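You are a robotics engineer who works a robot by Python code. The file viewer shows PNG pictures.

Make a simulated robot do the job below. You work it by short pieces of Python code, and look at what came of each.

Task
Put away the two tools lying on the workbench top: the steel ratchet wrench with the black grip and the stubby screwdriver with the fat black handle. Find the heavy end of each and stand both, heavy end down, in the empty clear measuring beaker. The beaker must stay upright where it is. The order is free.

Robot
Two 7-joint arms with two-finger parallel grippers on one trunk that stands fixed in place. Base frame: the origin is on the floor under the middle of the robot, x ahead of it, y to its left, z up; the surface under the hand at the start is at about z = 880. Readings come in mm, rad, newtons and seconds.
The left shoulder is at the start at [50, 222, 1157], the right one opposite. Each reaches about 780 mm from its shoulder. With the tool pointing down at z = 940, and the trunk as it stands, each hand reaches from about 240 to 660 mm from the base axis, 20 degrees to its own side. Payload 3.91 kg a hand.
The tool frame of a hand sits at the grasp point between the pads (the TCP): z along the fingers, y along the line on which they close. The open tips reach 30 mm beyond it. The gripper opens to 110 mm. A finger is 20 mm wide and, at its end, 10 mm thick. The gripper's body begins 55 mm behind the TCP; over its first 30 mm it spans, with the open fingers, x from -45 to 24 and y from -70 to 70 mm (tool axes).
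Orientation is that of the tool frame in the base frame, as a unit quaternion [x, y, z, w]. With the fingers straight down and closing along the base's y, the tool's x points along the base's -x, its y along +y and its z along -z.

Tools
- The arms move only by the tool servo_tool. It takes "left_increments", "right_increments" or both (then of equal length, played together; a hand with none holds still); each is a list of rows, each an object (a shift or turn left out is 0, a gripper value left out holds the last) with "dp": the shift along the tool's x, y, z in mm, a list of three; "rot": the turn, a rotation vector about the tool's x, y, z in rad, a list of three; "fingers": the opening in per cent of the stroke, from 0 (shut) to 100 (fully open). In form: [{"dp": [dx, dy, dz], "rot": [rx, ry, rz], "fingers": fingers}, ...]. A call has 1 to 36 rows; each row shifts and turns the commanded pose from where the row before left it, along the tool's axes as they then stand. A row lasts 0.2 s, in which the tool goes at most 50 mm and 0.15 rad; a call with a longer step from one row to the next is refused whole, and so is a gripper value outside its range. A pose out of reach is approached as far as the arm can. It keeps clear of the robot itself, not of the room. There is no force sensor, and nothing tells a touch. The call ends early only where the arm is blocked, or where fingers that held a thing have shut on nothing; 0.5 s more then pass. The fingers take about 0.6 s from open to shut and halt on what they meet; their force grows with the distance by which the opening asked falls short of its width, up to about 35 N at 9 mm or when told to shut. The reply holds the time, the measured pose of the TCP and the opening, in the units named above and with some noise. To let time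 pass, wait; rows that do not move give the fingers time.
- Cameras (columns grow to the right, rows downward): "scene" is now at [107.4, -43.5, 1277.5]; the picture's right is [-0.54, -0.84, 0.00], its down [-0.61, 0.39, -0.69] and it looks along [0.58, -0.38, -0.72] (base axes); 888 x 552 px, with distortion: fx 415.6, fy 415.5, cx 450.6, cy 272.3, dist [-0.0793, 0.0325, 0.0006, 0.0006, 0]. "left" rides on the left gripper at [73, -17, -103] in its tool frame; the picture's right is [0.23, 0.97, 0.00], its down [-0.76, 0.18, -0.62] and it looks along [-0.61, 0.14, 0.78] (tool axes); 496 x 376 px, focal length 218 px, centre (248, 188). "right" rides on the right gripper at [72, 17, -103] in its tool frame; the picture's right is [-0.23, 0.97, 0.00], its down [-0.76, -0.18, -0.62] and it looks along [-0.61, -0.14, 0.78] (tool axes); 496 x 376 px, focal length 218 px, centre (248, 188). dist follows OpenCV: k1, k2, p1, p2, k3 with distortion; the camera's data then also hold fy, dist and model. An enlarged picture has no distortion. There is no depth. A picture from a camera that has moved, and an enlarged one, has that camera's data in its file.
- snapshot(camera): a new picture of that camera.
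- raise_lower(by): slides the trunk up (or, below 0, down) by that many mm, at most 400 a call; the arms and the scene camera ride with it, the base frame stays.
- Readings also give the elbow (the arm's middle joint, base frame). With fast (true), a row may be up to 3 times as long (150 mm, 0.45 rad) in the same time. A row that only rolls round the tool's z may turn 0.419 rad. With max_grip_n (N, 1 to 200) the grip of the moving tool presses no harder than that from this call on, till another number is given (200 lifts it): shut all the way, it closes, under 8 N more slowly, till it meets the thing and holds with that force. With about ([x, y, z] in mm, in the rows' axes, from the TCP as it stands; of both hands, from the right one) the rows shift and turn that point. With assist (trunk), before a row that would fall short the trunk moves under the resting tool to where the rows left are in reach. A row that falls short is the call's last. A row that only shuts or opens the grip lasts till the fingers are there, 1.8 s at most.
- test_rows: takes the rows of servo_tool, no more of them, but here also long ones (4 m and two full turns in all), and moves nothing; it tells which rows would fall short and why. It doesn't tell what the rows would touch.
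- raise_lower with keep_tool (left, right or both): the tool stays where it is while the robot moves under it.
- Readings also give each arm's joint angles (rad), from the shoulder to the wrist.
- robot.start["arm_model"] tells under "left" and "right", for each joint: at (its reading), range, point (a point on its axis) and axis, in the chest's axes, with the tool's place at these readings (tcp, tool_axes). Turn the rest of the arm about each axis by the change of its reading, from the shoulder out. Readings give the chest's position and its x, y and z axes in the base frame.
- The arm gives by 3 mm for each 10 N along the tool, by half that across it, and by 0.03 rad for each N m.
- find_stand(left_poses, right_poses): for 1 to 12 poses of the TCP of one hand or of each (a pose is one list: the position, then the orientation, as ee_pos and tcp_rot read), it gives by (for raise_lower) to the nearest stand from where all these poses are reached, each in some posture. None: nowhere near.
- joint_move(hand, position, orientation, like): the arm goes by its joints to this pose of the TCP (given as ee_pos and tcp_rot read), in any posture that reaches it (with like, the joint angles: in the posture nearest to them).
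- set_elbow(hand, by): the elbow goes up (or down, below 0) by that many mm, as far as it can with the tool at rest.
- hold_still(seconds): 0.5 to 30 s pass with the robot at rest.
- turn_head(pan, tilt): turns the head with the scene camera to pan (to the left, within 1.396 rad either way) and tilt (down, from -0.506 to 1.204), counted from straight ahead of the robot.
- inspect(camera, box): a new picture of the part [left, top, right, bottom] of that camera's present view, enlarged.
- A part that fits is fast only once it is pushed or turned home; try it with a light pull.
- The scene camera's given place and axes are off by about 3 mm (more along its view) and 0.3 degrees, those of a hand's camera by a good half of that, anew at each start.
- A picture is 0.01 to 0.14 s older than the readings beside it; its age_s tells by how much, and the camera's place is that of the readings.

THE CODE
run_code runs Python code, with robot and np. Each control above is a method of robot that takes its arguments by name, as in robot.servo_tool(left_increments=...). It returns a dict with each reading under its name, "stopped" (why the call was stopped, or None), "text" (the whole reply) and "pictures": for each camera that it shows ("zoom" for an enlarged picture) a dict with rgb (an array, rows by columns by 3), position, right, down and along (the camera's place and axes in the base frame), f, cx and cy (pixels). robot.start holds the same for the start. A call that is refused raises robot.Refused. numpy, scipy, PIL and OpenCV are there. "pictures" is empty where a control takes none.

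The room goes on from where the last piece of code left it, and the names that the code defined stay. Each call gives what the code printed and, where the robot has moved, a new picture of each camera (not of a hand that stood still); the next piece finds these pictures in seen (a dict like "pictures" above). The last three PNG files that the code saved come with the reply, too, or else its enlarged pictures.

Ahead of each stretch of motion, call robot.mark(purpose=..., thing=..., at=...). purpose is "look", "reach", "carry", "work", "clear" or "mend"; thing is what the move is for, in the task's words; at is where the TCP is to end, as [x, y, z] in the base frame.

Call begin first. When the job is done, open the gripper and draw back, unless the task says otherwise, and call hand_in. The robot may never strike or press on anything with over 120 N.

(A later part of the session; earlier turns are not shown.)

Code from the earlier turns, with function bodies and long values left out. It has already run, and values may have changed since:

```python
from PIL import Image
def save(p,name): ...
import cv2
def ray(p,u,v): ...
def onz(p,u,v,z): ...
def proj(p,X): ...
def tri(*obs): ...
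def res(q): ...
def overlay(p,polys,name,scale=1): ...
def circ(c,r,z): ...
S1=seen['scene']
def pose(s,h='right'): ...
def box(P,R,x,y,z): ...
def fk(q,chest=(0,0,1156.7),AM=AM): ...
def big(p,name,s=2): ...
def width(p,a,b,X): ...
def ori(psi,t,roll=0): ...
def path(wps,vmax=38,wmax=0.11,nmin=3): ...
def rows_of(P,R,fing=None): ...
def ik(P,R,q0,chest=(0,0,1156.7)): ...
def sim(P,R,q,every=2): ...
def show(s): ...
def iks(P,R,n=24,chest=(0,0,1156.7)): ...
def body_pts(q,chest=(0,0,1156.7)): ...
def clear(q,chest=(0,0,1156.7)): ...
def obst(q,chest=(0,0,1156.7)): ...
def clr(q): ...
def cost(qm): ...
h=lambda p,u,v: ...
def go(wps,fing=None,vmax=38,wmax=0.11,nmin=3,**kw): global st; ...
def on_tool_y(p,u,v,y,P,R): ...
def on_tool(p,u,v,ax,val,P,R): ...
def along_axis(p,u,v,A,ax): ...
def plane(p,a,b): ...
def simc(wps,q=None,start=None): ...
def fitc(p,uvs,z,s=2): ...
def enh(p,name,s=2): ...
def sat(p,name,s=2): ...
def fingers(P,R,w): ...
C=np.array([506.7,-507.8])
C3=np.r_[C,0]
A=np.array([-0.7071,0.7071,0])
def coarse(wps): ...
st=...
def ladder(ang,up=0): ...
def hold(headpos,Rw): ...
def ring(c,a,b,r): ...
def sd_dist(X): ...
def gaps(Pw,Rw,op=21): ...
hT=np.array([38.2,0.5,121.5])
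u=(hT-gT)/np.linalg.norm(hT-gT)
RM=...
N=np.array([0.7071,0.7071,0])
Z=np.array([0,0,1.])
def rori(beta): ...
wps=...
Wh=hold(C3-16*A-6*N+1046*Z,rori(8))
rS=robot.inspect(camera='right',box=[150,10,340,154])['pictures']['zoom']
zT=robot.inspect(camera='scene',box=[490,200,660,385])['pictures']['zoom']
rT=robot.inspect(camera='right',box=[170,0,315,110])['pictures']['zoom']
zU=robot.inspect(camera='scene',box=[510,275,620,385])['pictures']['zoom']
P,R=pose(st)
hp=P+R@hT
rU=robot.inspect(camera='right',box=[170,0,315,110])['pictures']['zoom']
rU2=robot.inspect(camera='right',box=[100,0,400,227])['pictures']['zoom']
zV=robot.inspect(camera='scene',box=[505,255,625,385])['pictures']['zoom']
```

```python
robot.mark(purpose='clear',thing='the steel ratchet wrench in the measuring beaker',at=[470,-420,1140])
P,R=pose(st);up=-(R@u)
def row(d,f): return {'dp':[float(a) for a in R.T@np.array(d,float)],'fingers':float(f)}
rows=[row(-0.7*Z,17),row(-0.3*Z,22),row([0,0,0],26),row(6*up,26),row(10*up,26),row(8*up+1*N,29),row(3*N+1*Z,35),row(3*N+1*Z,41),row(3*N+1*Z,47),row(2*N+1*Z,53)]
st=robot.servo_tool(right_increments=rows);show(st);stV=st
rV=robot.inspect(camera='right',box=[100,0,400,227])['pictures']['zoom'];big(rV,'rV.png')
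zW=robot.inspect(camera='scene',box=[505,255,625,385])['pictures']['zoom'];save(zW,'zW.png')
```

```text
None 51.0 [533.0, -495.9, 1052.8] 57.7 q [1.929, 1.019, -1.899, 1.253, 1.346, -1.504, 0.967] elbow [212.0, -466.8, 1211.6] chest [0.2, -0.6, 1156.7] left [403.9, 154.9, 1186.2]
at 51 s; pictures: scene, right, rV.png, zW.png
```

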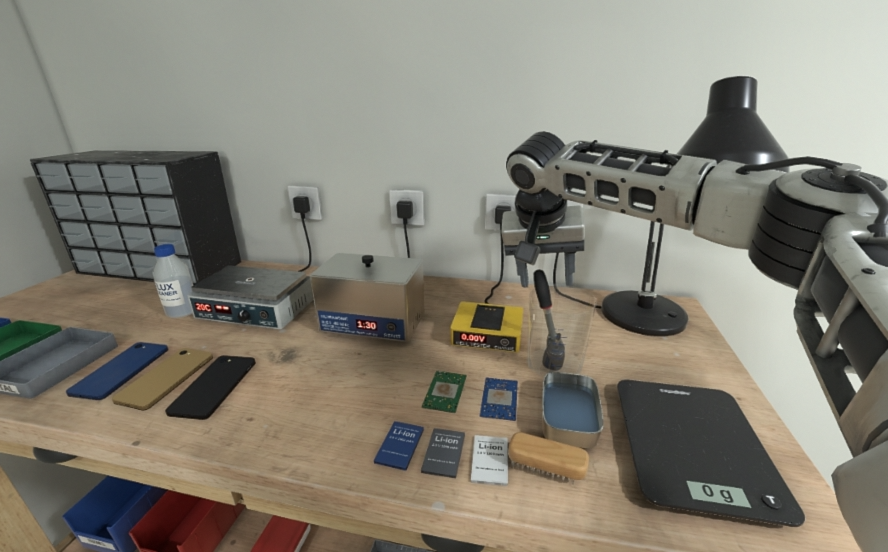

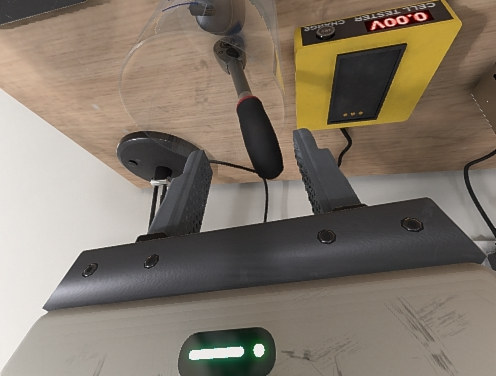

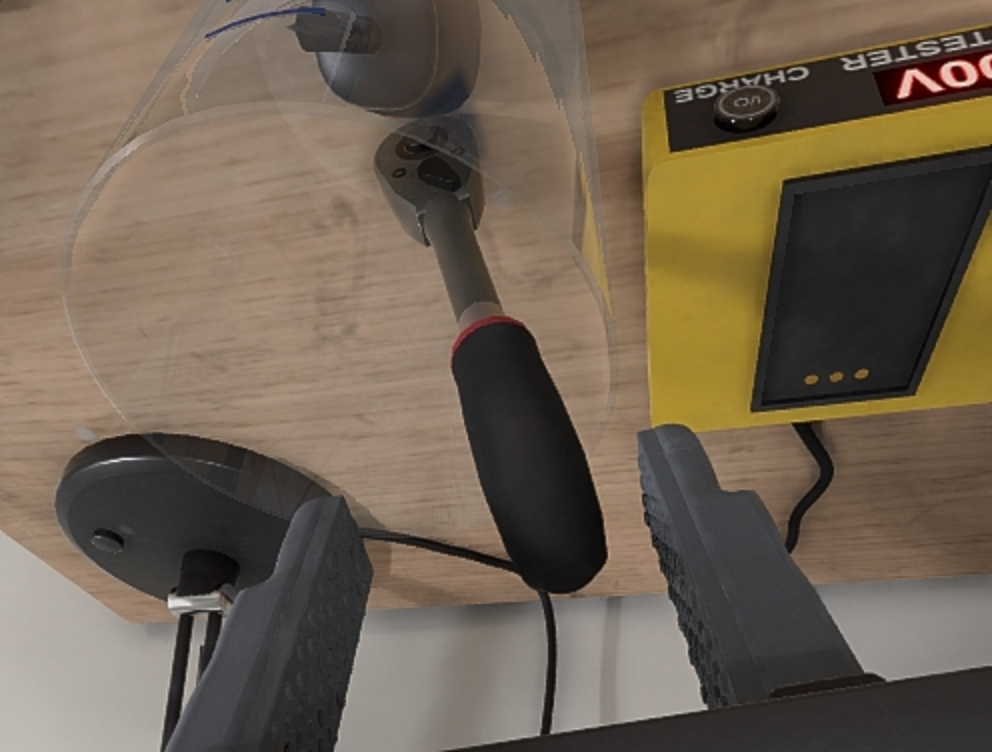

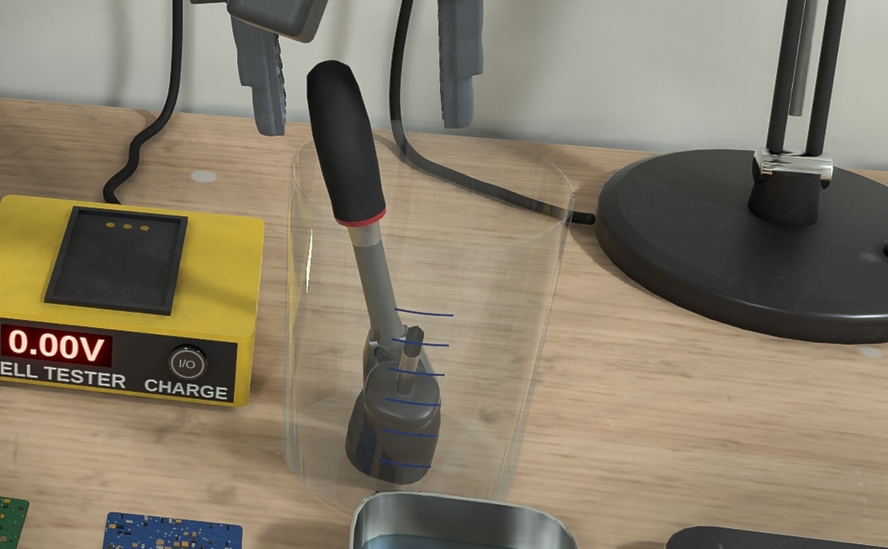

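```python
P,R=pose(st)
wps=[(P+55*Z+12*N+10*A,R),(np.array([490,-405,1140.]),R)]
q,m=simc(wps);print(m)
robot.mark(purpose='clear',thing='the measuring beaker with both tools',at=[490,-405,1140])
go(wps,fing=(53,100),vmax=30);stW=st
zX=robot.inspect(camera='scene',box=[505,255,625,385])['pictures']['zoom'];save(zX,'zX.png')
rX=robot.inspect(camera='right',box=[90,0,290,152])['pictures']['zoom'];big(rX,'rX.png')
```

```text
0 [ 533. -496. 1053.] [ 1.93  1.02 -1.9   1.25  1.34 -1.51  0.97] 0.0 [419.  79.   7. 134.]
1 [ 534. -494. 1069.] [ 1.96  1.01 -1.89  1.24  1.35 -1.54  0.95] 0.0 [418.  81.  22. 150.]
2 [ 534. -487. 1096.] [ 2.    0.98 -1.88  1.22  1.36 -1.59  0.94] 0.0 [416.  84.  49. 177.]
3 [ 532. -472. 1117.] [ 2.04  0.96 -1.86  1.23  1.38 -1.65  0.96] 0.0 [414.  93.  72. 198.]
4 [ 518. -446. 1132.] [ 2.08  0.97 -1.85  1.34  1.39 -1.72  1.04] 0.0 [386. 105.  91. 213.]
5 [ 500. -420. 1139.] [ 2.11  0.99 -1.84  1.47  1.41 -1.77  1.13] 0.0 [357. 114. 101. 220.]
6 [ 490. -405. 1140.] [ 2.12  0.99 -1.83  1.53  1.43 -1.8   1.19] 0.0 [342. 118. 105. 221.]
[342.04   79.188   6.56  133.716]
None 53.0 [490.2, -403.3, 1138.8] 110.1 q [2.143, 0.993, -1.864, 1.548, 1.438, -1.782, 1.21] elbow [201.6, -460.6, 1249.5] chest [0.1, -0.6, 1157.4] left [403.8, 154.9, 1186.2]
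8 rows; err [ 0.2  1.7 -1.2] [-0.072 -0.298  0.298]
at 53 s; pictures: scene, right, zX.png, rX.png
```

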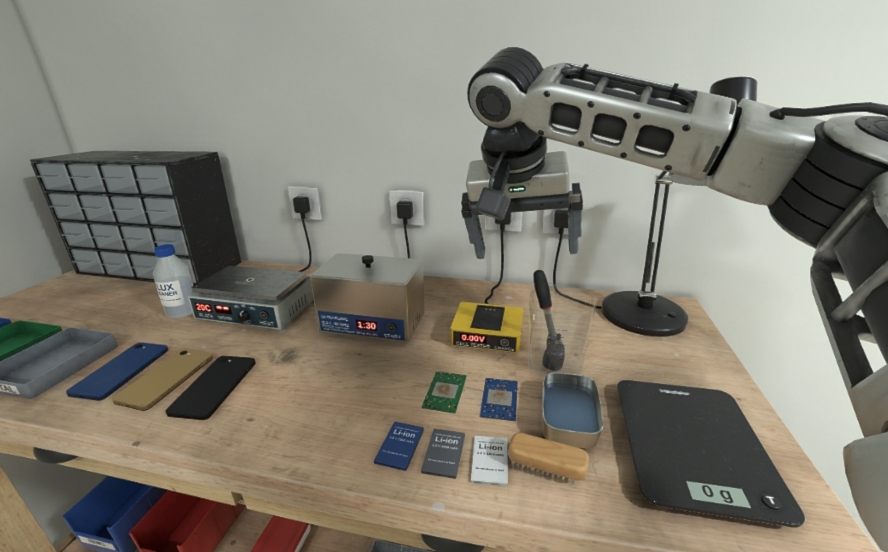

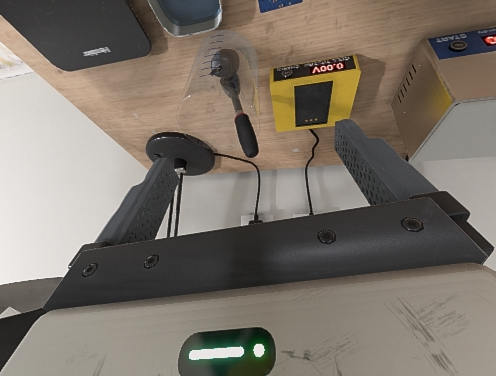

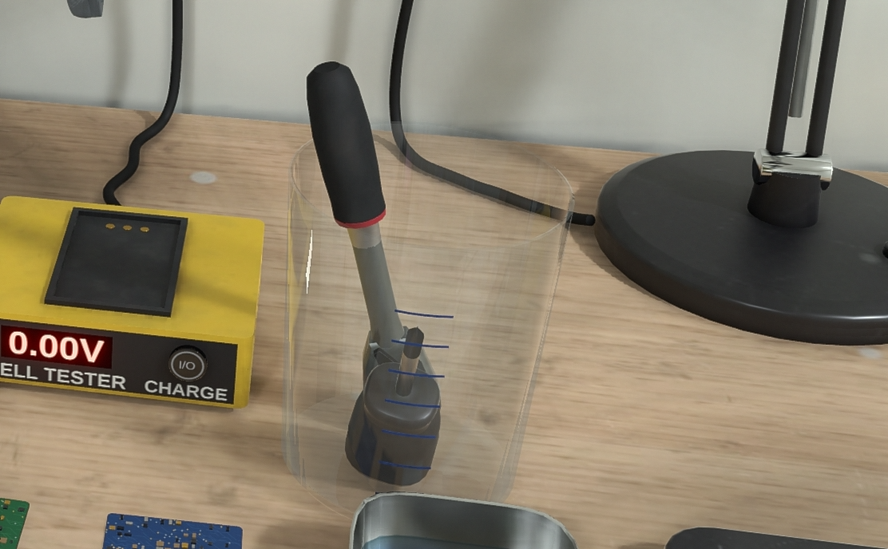

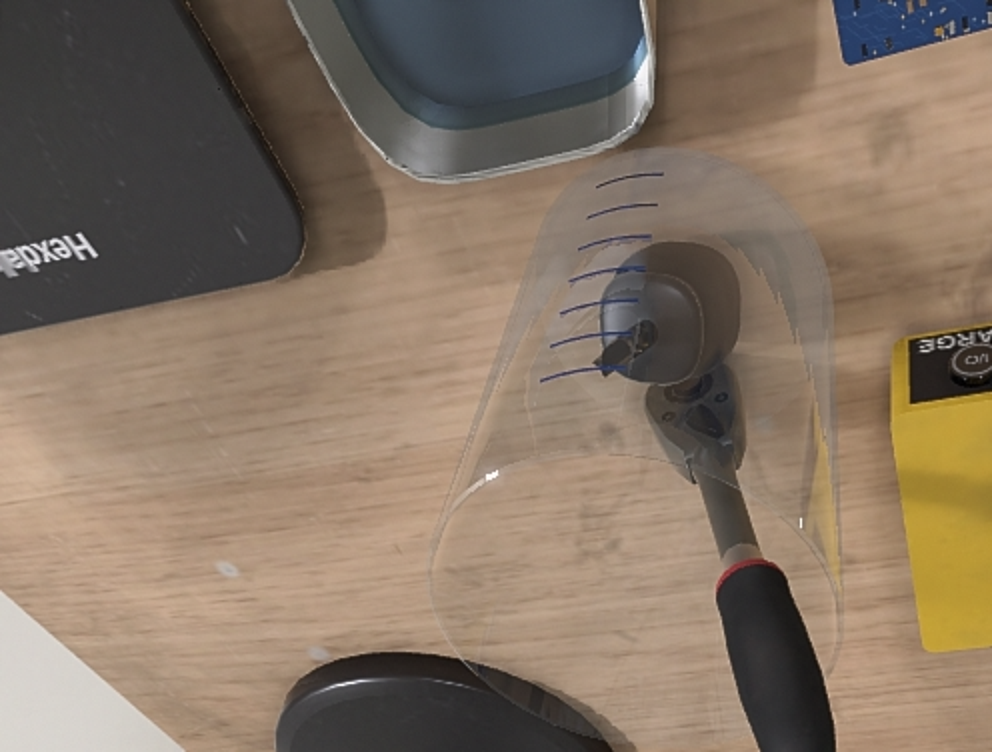

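```python
o=robot.hold_still(seconds=3);show(o)
zY=robot.inspect(camera='scene',box=[505,255,625,385])['pictures']['zoom'];save(zY,'zY.png')
rY=robot.inspect(camera='right',box=[90,0,290,152])['pictures']['zoom']
def dif(a,b):
    a=cv2.GaussianBlur(a.astype(float),(0,0),1);b=cv2.GaussianBlur(b.astype(float),(0,0),1);return np.abs(a-b*np.median(a/(b+1e-3))).max(2)
print('changed px',(dif(zX['rgb'],zY['rgb'])>25).sum(),(dif(rX['rgb'],rY['rgb'])>25).sum())
S2=robot.snapshot(camera='scene')['pictures']['scene']
Image.fromarray(np.clip(dif(S1['rgb'],S2['rgb'])*4,0,255).astype(np.uint8)).save('diff.png')
ring_,e=tri((zX,360,213),h(rX,749,585));hd=C3-23*A-4*N+901*Z
print('wrench lean',np.degrees(np.arccos((ring_-hd)[2]/np.linalg.norm(ring_-hd))),e)
```

```text
None 56.0 [490.4, -403.6, 1138.5] 110.1 q [2.143, 0.991, -1.864, 1.545, 1.44, -1.782, 1.208] elbow [201.6, -460.6, 1249.5] chest [0.2, -0.6, 1157.4] left [403.9, 154.9, 1186.2]
changed px 29 872
wrench lean 17.709101414841907 [0.7172083890684133, 0.7172083890685667]
at 56 s; pictures: scene, zY.png, diff.png
```

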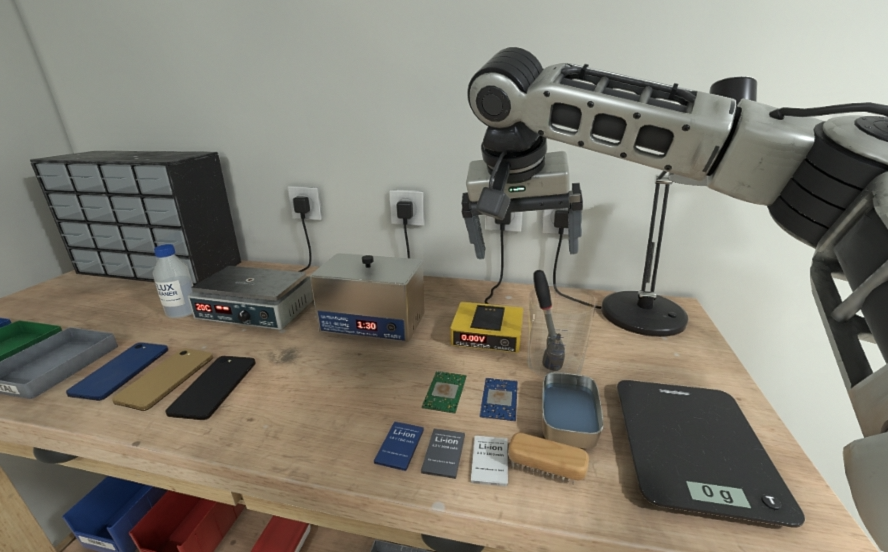

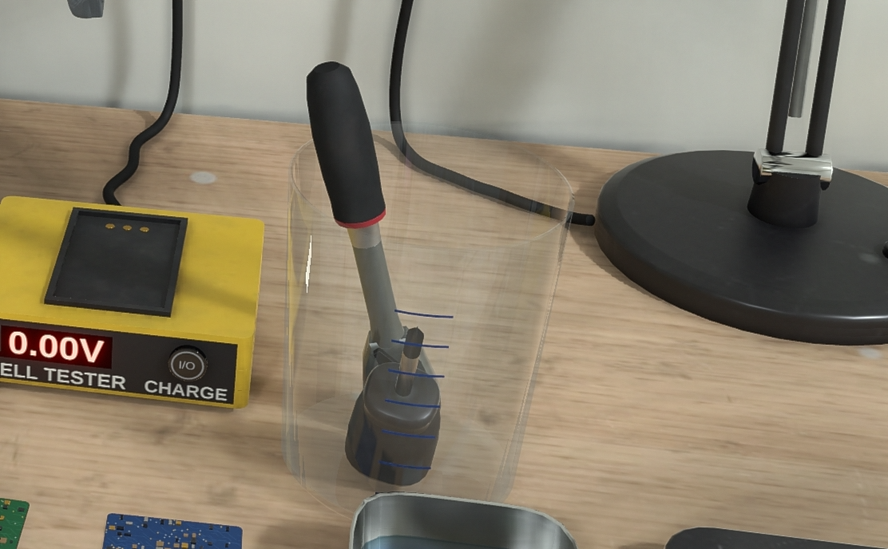

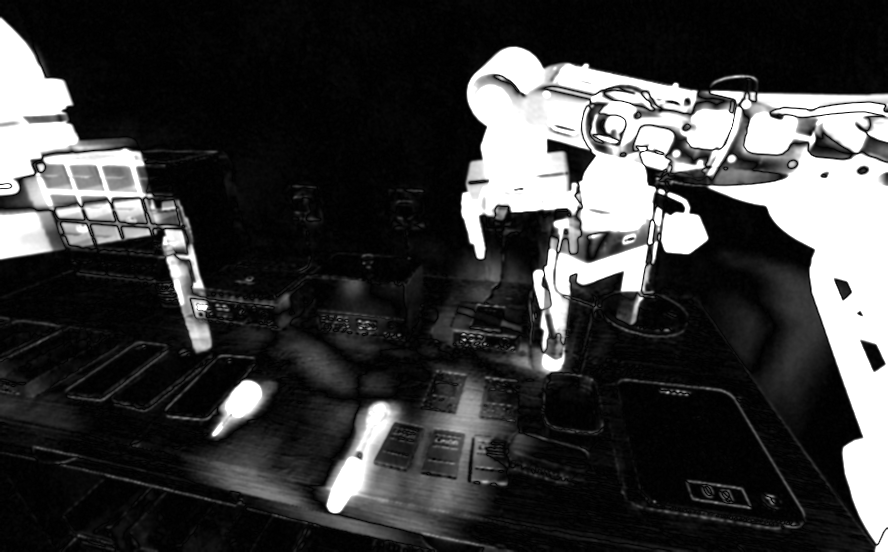

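Request:
hand_in()

```text
Handed in.
```

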